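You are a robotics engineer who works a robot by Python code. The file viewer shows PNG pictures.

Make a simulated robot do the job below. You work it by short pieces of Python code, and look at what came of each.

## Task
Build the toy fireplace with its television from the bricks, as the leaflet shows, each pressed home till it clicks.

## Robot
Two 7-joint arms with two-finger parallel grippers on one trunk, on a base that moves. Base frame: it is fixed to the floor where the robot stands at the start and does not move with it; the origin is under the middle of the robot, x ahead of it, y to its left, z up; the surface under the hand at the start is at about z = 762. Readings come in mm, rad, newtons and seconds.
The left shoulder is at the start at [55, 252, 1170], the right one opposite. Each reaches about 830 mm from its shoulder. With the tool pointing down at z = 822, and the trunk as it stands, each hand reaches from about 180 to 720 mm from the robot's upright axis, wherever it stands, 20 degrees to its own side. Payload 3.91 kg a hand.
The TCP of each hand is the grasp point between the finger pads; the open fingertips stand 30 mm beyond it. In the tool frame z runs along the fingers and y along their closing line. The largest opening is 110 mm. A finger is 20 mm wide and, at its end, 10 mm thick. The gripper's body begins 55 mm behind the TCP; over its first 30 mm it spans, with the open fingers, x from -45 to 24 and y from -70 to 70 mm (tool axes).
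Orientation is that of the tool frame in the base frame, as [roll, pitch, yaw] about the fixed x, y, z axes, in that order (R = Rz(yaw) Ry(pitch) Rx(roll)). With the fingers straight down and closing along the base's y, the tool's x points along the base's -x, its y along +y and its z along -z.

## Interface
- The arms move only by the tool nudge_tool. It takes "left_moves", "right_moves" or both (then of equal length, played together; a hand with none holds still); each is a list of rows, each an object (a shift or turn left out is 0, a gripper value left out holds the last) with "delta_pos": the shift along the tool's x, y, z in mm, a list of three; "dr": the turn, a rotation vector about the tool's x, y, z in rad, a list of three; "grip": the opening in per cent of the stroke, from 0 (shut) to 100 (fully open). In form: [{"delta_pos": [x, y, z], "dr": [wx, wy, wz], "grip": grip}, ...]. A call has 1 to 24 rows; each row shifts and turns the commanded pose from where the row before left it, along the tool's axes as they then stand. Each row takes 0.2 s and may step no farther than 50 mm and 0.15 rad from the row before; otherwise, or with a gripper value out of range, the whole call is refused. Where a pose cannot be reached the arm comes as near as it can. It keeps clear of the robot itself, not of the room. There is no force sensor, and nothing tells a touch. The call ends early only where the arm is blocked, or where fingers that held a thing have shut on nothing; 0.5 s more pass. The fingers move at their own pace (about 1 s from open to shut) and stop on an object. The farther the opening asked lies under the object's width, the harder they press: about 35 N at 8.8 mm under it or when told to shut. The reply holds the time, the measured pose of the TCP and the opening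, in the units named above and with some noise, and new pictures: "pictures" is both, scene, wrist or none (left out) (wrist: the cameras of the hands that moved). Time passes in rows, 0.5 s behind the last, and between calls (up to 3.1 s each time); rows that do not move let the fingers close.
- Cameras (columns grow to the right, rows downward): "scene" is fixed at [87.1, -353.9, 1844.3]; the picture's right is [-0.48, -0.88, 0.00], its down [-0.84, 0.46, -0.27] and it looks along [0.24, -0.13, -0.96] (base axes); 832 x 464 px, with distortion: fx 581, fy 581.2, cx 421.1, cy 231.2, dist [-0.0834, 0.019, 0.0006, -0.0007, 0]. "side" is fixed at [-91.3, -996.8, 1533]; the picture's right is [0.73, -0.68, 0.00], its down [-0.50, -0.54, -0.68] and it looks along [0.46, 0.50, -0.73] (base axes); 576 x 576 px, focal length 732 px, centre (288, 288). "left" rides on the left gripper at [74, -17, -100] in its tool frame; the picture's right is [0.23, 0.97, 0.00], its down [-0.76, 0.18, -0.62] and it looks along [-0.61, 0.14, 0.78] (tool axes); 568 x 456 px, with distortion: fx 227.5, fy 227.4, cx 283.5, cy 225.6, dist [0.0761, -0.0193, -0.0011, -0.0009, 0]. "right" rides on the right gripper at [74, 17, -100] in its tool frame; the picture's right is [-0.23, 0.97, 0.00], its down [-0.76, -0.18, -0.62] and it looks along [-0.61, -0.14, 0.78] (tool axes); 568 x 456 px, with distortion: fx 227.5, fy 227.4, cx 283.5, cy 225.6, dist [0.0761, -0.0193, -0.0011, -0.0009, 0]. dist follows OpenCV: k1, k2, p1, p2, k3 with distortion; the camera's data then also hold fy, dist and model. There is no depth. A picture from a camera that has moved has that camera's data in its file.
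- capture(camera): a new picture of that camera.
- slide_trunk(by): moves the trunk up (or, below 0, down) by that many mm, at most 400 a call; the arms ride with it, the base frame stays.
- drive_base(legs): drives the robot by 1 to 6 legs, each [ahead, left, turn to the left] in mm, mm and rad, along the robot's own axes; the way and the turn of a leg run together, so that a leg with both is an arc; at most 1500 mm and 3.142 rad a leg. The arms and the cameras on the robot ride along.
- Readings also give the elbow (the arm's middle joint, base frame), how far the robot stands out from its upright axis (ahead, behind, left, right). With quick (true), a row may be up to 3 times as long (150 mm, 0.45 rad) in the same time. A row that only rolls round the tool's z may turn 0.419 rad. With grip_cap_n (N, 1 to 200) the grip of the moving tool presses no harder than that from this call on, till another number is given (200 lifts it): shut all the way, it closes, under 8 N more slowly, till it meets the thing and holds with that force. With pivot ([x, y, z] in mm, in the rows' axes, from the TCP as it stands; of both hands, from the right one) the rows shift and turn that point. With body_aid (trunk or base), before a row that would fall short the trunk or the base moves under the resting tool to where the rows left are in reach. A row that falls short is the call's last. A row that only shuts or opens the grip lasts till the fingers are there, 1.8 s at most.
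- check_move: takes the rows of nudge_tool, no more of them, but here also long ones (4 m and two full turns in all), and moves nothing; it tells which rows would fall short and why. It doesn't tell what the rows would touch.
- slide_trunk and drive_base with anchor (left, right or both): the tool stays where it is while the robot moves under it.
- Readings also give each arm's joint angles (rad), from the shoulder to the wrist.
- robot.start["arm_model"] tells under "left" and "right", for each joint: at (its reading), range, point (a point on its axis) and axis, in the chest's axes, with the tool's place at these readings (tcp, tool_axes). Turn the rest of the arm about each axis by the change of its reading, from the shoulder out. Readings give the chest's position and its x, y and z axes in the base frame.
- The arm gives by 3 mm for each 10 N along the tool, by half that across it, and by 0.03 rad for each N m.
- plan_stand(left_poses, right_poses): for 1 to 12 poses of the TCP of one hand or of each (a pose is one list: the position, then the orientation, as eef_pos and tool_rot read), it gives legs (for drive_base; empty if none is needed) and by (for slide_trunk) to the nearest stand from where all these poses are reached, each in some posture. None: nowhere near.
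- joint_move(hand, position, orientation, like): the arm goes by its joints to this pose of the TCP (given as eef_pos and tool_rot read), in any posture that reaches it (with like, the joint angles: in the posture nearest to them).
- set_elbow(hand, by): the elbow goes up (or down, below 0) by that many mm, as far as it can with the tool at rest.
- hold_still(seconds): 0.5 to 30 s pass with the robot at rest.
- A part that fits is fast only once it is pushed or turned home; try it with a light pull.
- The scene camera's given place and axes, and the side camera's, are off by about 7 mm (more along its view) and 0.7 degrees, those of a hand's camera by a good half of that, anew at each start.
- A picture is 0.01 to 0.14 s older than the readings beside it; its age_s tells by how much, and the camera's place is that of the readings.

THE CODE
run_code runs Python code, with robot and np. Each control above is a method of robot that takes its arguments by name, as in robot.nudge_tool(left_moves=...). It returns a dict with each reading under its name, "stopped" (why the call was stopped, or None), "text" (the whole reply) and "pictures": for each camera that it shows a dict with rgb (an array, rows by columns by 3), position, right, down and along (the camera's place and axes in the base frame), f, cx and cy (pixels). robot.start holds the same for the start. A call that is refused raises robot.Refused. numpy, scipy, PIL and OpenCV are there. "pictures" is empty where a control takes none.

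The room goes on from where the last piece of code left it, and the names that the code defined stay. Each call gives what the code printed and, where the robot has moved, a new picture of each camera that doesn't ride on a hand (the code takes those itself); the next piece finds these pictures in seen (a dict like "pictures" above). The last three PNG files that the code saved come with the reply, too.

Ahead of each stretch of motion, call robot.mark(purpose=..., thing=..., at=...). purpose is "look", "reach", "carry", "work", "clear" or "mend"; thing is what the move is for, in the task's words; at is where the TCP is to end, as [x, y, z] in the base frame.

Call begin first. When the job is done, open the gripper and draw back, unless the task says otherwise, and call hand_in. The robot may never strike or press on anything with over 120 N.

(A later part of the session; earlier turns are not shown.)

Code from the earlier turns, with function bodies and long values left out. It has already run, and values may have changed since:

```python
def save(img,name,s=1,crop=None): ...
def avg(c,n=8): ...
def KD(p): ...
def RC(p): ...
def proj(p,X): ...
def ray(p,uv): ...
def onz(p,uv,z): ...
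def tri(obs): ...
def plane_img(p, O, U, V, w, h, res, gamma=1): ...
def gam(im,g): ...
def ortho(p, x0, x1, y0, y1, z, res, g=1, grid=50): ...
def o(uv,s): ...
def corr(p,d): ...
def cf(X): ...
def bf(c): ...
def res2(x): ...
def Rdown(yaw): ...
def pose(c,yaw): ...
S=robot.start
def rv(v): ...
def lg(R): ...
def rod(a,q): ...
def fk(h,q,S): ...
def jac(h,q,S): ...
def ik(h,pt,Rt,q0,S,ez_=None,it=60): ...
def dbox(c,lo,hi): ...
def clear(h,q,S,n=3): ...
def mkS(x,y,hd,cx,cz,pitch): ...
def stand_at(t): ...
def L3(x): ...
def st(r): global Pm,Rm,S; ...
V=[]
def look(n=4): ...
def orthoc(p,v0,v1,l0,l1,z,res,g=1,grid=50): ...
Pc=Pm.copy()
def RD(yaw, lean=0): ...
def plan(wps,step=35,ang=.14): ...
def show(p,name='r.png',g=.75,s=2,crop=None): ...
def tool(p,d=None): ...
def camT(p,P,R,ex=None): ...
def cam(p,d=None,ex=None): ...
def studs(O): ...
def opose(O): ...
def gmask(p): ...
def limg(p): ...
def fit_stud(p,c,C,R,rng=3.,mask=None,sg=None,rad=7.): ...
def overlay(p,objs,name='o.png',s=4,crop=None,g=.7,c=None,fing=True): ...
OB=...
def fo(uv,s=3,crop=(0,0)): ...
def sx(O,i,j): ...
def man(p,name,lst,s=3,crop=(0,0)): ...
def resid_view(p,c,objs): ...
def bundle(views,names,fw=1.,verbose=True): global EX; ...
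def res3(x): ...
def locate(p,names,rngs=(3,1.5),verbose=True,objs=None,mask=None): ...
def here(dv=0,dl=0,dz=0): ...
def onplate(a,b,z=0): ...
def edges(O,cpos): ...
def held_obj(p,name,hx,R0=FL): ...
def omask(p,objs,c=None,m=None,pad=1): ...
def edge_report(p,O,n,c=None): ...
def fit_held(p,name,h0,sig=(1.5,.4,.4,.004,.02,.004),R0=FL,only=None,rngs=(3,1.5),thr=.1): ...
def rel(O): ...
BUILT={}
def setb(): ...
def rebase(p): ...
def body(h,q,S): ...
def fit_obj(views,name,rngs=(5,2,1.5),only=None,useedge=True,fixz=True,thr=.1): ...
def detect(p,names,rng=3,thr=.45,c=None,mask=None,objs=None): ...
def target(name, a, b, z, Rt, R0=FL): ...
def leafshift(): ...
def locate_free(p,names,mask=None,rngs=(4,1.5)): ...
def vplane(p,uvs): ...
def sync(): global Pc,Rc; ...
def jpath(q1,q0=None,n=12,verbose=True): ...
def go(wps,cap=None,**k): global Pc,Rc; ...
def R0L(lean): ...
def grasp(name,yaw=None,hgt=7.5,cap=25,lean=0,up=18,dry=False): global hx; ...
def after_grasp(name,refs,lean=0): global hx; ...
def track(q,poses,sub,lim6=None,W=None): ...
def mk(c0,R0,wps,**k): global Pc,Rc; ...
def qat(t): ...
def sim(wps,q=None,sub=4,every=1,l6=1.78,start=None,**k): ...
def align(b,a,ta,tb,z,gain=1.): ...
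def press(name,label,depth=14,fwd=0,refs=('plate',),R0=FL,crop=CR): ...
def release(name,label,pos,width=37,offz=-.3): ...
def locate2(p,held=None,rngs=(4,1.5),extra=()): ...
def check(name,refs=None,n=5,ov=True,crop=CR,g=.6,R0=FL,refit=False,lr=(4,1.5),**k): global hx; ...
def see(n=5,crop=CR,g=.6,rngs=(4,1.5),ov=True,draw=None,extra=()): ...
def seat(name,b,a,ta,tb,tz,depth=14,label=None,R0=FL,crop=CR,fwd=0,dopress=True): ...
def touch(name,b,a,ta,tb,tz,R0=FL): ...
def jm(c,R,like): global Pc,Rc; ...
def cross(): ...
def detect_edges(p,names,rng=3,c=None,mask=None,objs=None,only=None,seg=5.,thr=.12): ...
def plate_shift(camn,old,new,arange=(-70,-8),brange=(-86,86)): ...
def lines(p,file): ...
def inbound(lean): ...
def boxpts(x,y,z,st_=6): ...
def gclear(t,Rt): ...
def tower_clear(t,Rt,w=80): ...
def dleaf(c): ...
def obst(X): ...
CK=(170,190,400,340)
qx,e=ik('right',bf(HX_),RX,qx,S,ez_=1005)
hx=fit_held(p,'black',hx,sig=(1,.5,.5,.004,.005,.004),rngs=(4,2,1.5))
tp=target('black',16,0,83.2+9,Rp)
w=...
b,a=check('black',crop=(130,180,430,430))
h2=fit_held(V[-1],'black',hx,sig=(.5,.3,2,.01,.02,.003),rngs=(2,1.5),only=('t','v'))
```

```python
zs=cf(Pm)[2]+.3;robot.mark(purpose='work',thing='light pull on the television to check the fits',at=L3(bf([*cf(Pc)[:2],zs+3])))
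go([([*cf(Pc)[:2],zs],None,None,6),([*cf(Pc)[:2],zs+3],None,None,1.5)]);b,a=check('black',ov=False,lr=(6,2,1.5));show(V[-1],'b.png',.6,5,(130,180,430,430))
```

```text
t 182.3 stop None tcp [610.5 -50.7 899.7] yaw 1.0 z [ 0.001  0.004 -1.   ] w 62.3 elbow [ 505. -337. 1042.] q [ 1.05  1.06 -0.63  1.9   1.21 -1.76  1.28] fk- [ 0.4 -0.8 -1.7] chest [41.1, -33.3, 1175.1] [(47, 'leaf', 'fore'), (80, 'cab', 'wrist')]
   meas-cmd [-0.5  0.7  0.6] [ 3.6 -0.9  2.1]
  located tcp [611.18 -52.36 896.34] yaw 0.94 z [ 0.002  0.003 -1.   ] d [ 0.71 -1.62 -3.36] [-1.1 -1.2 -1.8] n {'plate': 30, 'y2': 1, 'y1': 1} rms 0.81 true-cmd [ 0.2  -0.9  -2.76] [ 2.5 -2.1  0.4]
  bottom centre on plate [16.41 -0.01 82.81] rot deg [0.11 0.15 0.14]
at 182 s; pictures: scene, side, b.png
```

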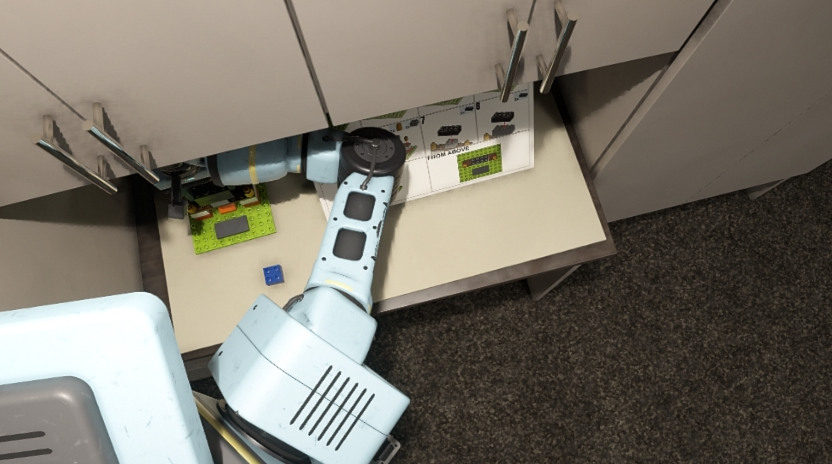

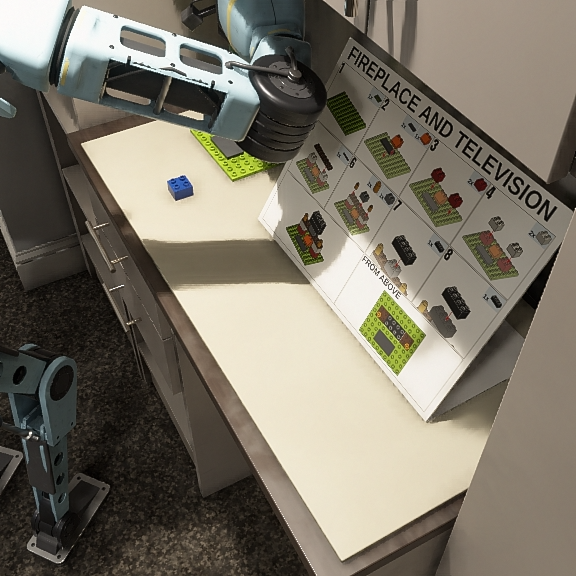

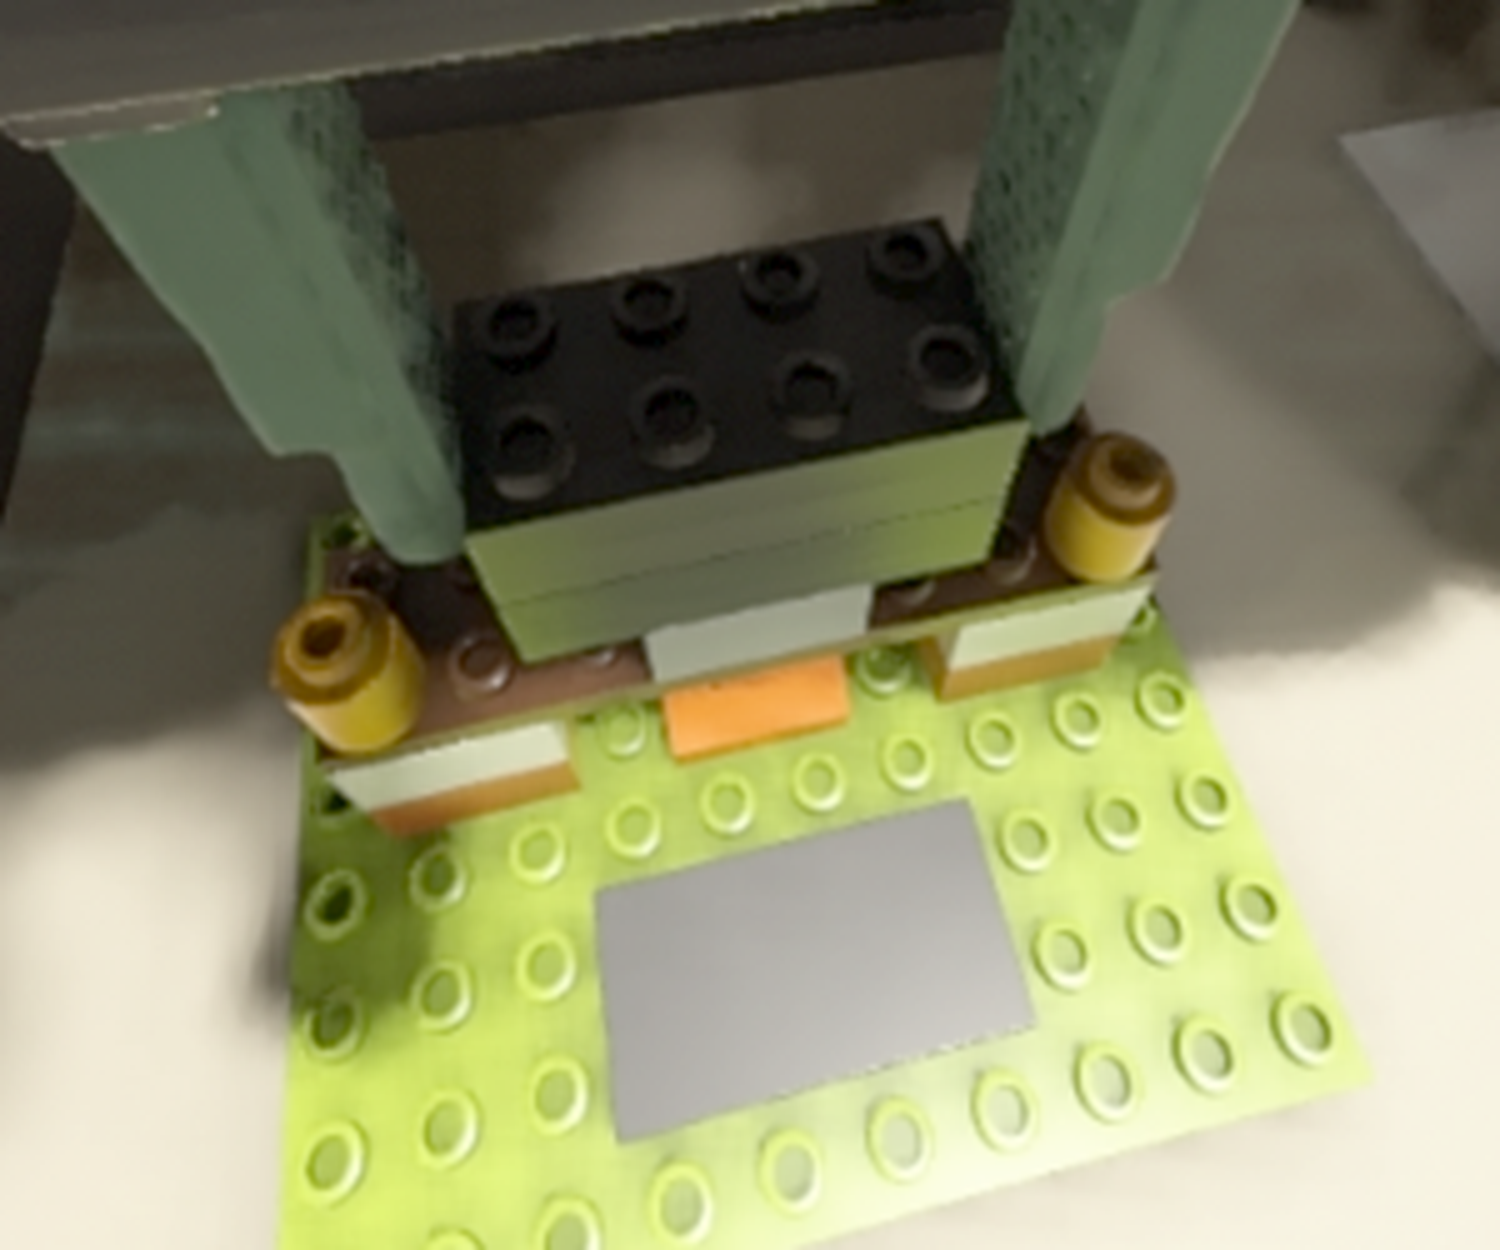

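```python
BUILT['black']=(16,0,102.4);setb()
HF=[505,-30,912]
robot.mark(purpose='clear',thing='finished toy fireplace',at=L3(bf(HF)))
go([(here(0,0,-4.6),None,None,2.4),(here(0,0,-4.6),None),(here(0,0,-4.6),None,84)])
w=[(here(-12,0,10),None),(here(-50,0,16),RD(.7,6),100),(HF,RD(0,16),110)]
sim(w)
```

```text
t 183.5 stop None tcp [609.8 -50.7 895.4] yaw 1.1 z [ 0.005  0.005 -1.   ] w 84.1 elbow [ 501. -334. 1039.] q [ 1.04  1.06 -0.63  1.9   1.2  -1.75  1.28] fk- [-0.5 -0.7 -1.7] chest [40.9, -33.3, 1175.1] [(47, 'leaf', 'fore'), (84, 'cab', 'wrist')]
   meas-cmd [-1.1  0.8  0.9] [ 4.7 -4.9  3.2]
[599. -51. 904.] el [ 502. -340. 1041.] [ 1.05  1.07 -0.63  1.94  1.22 -1.78  1.32] 0.0 [(54, 'leaf', 'fore'), (73, 'cab', 'wrist')]
[580. -51. 907.] el [ 499. -347. 1042.] [ 1.02  1.09 -0.63  2.05  1.19 -1.77  1.4 ] 0.0 [(67, 'leaf', 'fore'), (70, 'cab', 'wrist')]
[561. -51. 910.] el [ 497. -352. 1043.] [ 1.    1.1  -0.63  2.15  1.15 -1.78  1.48] 0.0 [(68, 'cab', 'wrist'), (78, 'leaf', 'elbow')]
[533. -41. 911.] el [ 502. -345. 1048.] [ 1.08  1.11 -0.77  2.27  1.06 -1.78  1.64] 0.0 [(70, 'cab', 'wrist'), (75, 'leaf', 'elbow')]
[505. -30. 912.] el [ 515. -331. 1063.] [ 1.25  1.1  -1.03  2.38  0.99 -1.78  1.82] 0.0 [(71, 'leaf', 'elbow'), (75, 'cab', 'wrist')]
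rows 5 max elbow 1063 [(54, ('leaf', 'fore')), (68, ('cab', 'wrist')), (71, ('leaf', 'elbow')), (96, ('hd1', 'wrist'))]
at 183 s; pictures: scene, side
```

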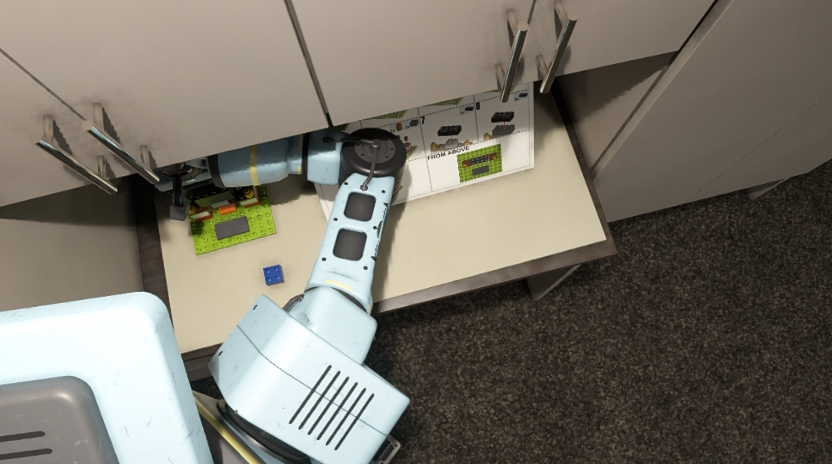

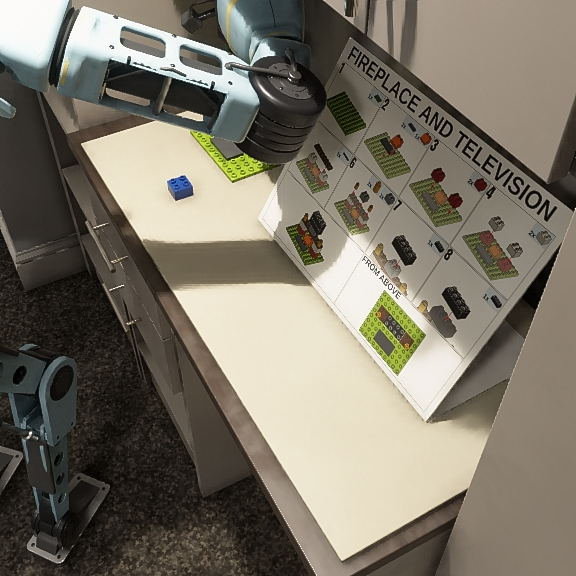

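```python
w=[(here(-12,0,10),None),(here(-56,0,12),RD(.7,6),110)]
q0=sim(w,every=0);HF=[470,-240,862];RF=RD(0,0);qf,e=ik('right',bf(HF),RF,qx,S,ez_=1015);print(qf.round(2),e,jpath(qf,q0,n=6))
tc=[tower_clear(cf(fk('right',q0+(qf-q0)*s_,S)[0]),fk('right',q0+(qf-q0)*s_,S)[1],110)['fing'] for s_ in np.linspace(0,1,9)];print(tc)
assert min(tc)>20 and jpath(qf,q0,n=24,verbose=False)[1][0][0]>25 and qf[3]<2.47
robot.mark(purpose='clear',thing='finished toy fireplace',at=L3(bf(HF)))
go(w);p=see(6,crop=(130,130,430,400),rngs=(6,2,1.5));show(p,'b.png',.6,5,(130,130,430,400))
r=jm(HF,RF,qf);leafshift()
save(gam(avg('side',6)['rgb'],.7),'c.png',8,(165,60,315,205))
```

```text
rows 3 max elbow 1042 [(54, ('leaf', 'fore')), (72, ('cab', 'wrist')), (78, ('leaf', 'elbow')), (107, ('hd1', 'wrist'))]
0.0 [555. -51. 906.] el [ 496. -353. 1042.] [ 0.1   0.   -0.99] [(72, 'cab', 'wrist'), (78, 'leaf', 'elbow')]
0.17 [534. -60. 890.] el [ 472. -368. 1015.] [ 0.05  0.05 -1.  ] [(84, 'leaf', 'fore'), (88, 'cab', 'wrist')]
0.33 [517. -79. 877.] el [ 443. -387.  994.] [-0.    0.09 -1.  ] [(89, 'leaf', 'fore'), (102, 'cab', 'wrist')]
0.5 [ 503. -107.  866.] el [ 409. -412.  982.] [-0.03  0.11 -0.99] [(67, 'leaf', 'grip'), (113, 'cab', 'wrist')]
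0.67 [ 491. -144.  858.] el [ 372. -439.  981.] [-0.03  0.11 -0.99] [(52, 'leaf', 'grip'), (120, 'cab', 'wrist')]
0.83 [ 480. -189.  856.] el [ 333. -466.  992.] [-0.02  0.07 -1.  ] [(62, 'leaf', 'grip'), (122, 'cab', 'wrist')]
1.0 [ 470. -240.  862.] el [ 296. -492. 1015.] [-0.  0. -1.] [(79, 'leaf', 'grip'), (116, 'cab', 'wrist')]
[-0.42  0.87  0.66  2.45  1.06 -1.74  1.05] 1.225282287630941e-06 (856, [(52, ('leaf', 'grip')), (72, ('cab', 'wrist')), (78, ('leaf', 'elbow'))])
[36, 47, 59, 57, 57, 63, 64, 68, 83]
t 184.5 stop None tcp [555.1 -50.9 907. ] yaw 0.5 z [ 0.106  0.003 -0.994] w 110.0 elbow [ 494. -353. 1041.] q [ 0.98  1.11 -0.63  2.17  1.13 -1.77  1.5 ] fk- [ 0.4 -1.9 -1.1] chest [41.0, -33.3, 1175.1] [(73, 'cab', 'wrist'), (78, 'leaf', 'elbow')]
   meas-cmd [0.1 0.6 0.5] [ 2.6 -1.3 -3.7]
  located tcp [555.46 -53.64 906.52] yaw 0.39 z [ 0.105  0.004 -0.994] d [ 0.37 -2.77 -0.48] [ 1.1  0.3 -1.7] n {'plate': 30, 'brown': 2, 'y2': 1, 'y1': 1, 'black': 8} rms 0.78 true-cmd [ 0.48 -2.19  0.02] [ 3.7 -0.9 -5.5]
t 188.2 stop None tcp [ 469.6 -241.   861.8] yaw -0.0 z [ 0.004  0.    -1.   ] w 110.0 elbow [ 297. -493. 1023.] q [-0.44  0.88  0.67  2.45  1.06 -1.72  1.06] fk- [-0.1  1.5 -0.6] chest [41.1, -32.1, 1176.0] [(79, 'leaf', 'grip'), (116, 'cab', 'wrist')]
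   meas-cmd [-0.4 -1.  -0.2] [ 0.4 -4.  -0.8]
  leaflet shift [(0, 0, 0.995), (0, 0, 0.997), (0, 0, 0.999)]
at 188 s; pictures: scene, side, a.png, b.png, c.png
```

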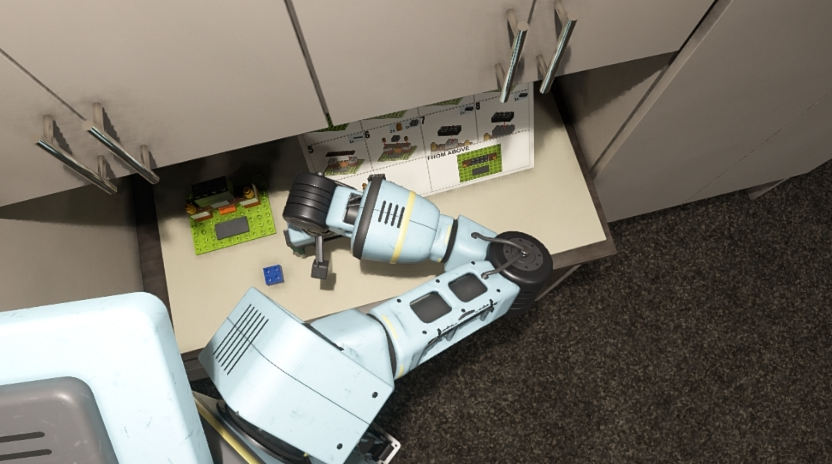

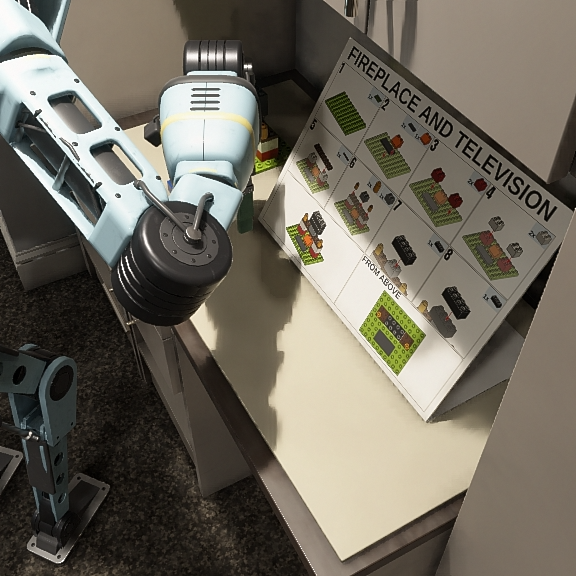

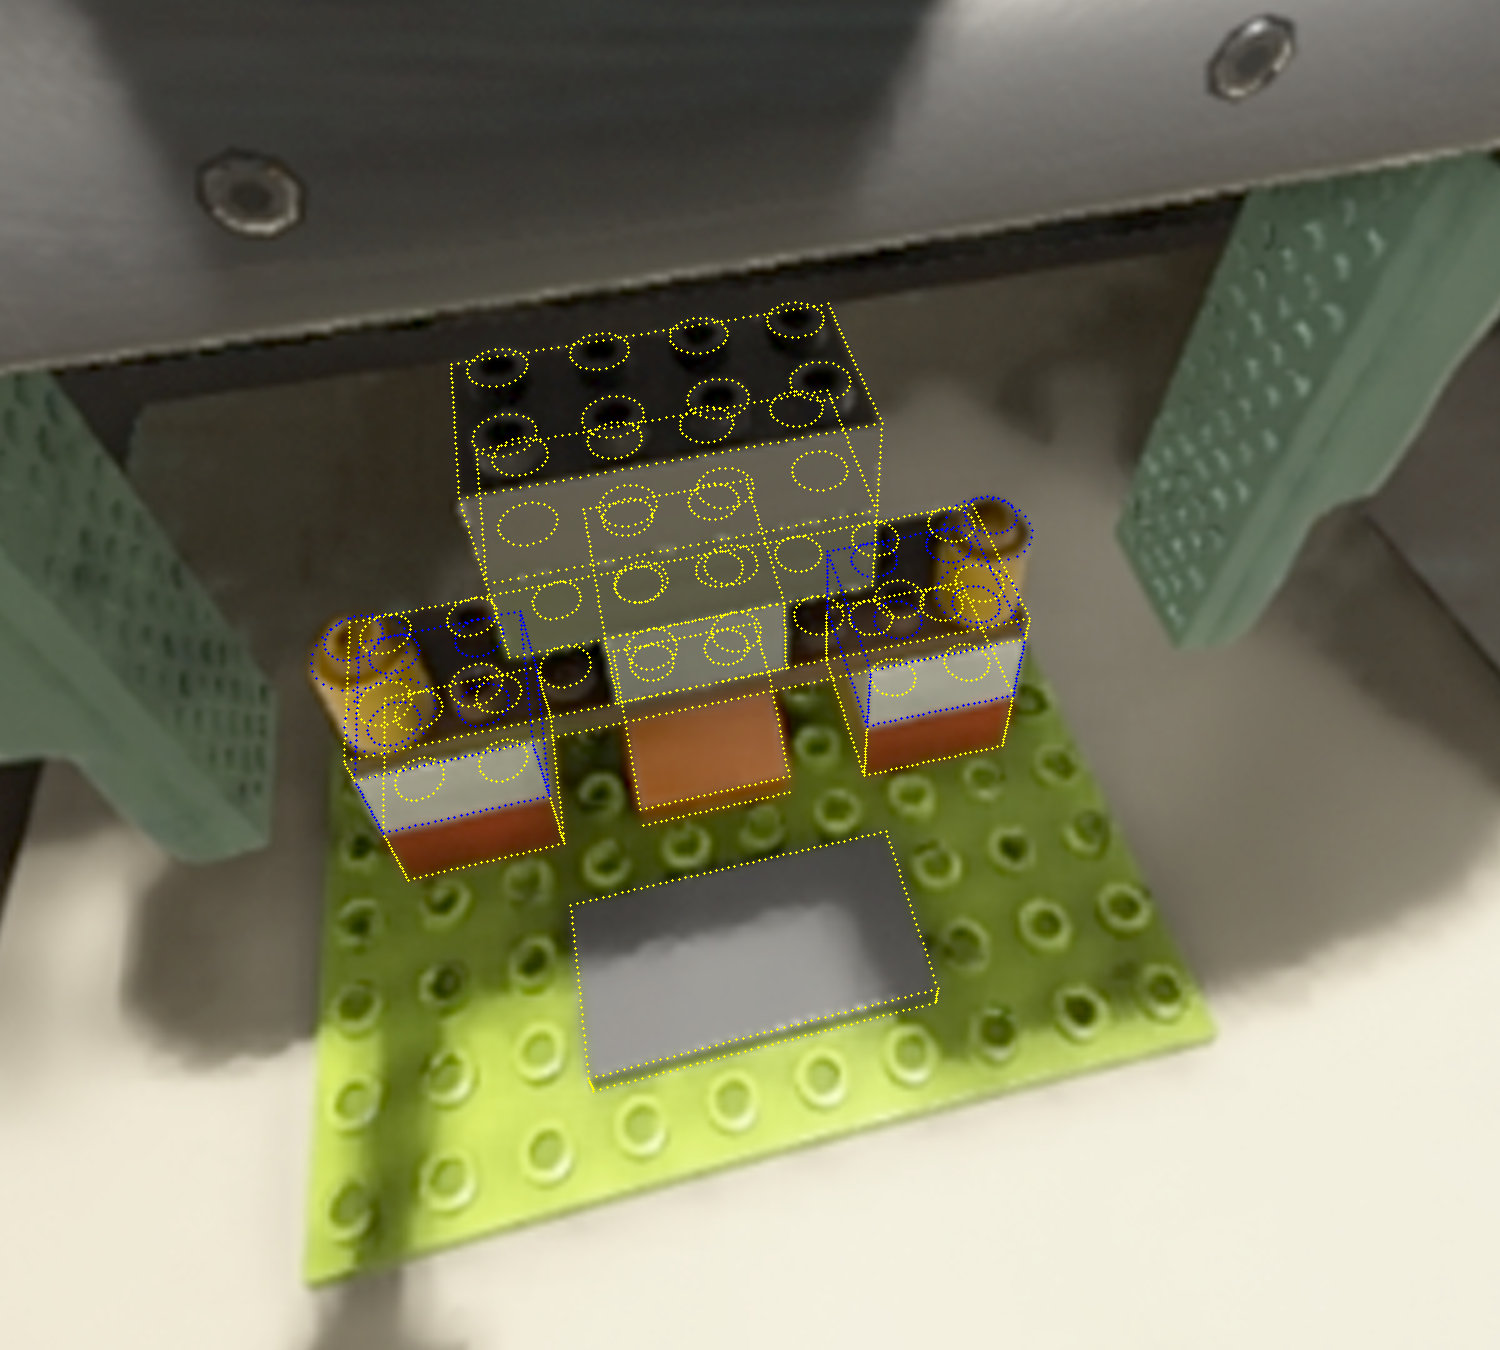

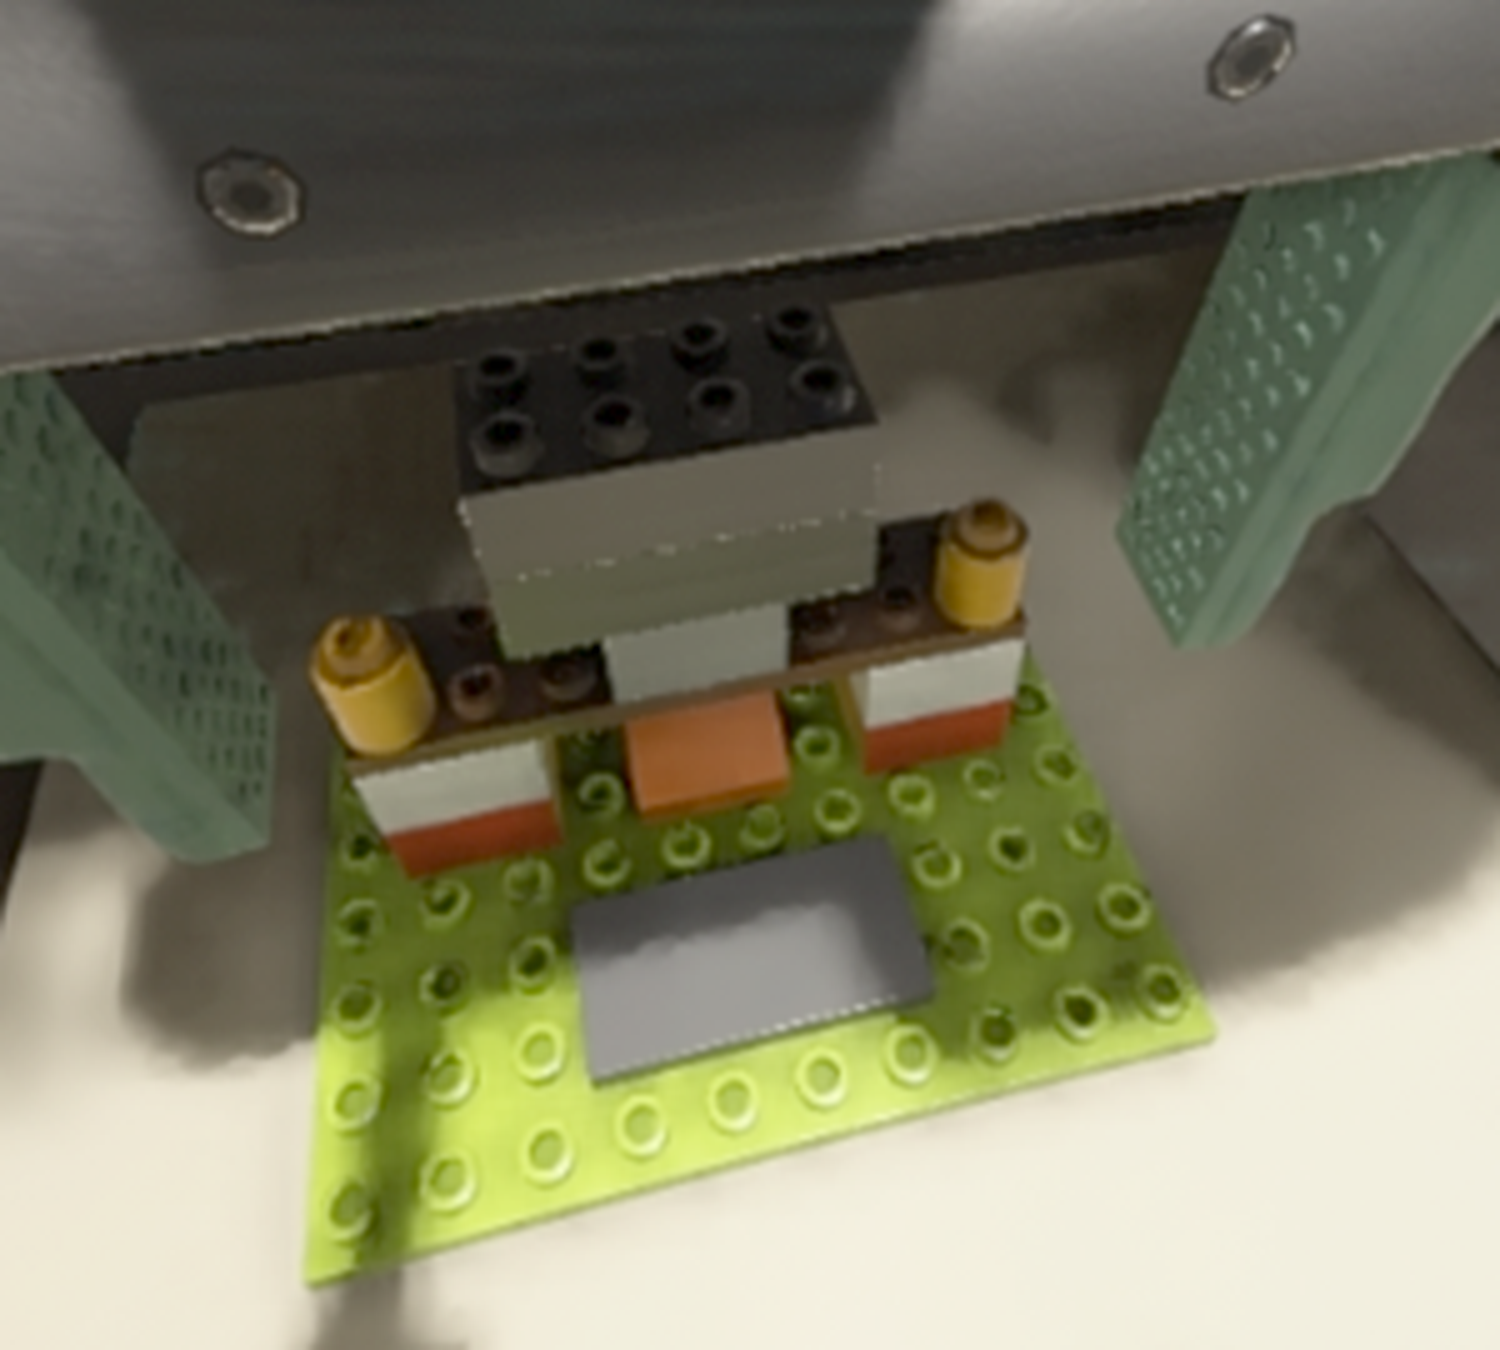

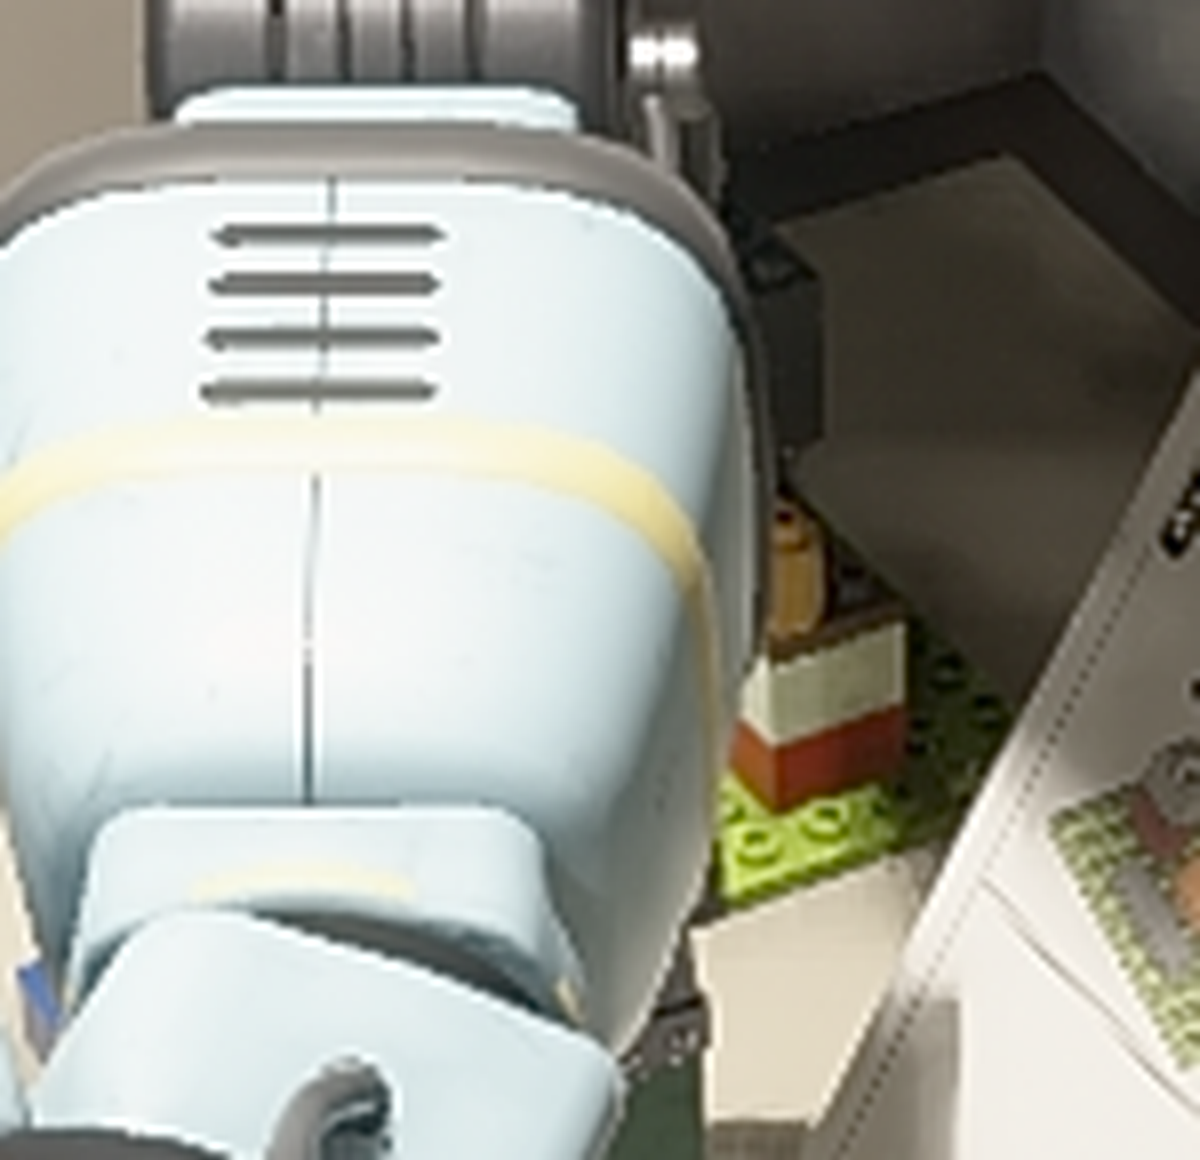

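Request:
hand_in()

```text
Handed in.
```

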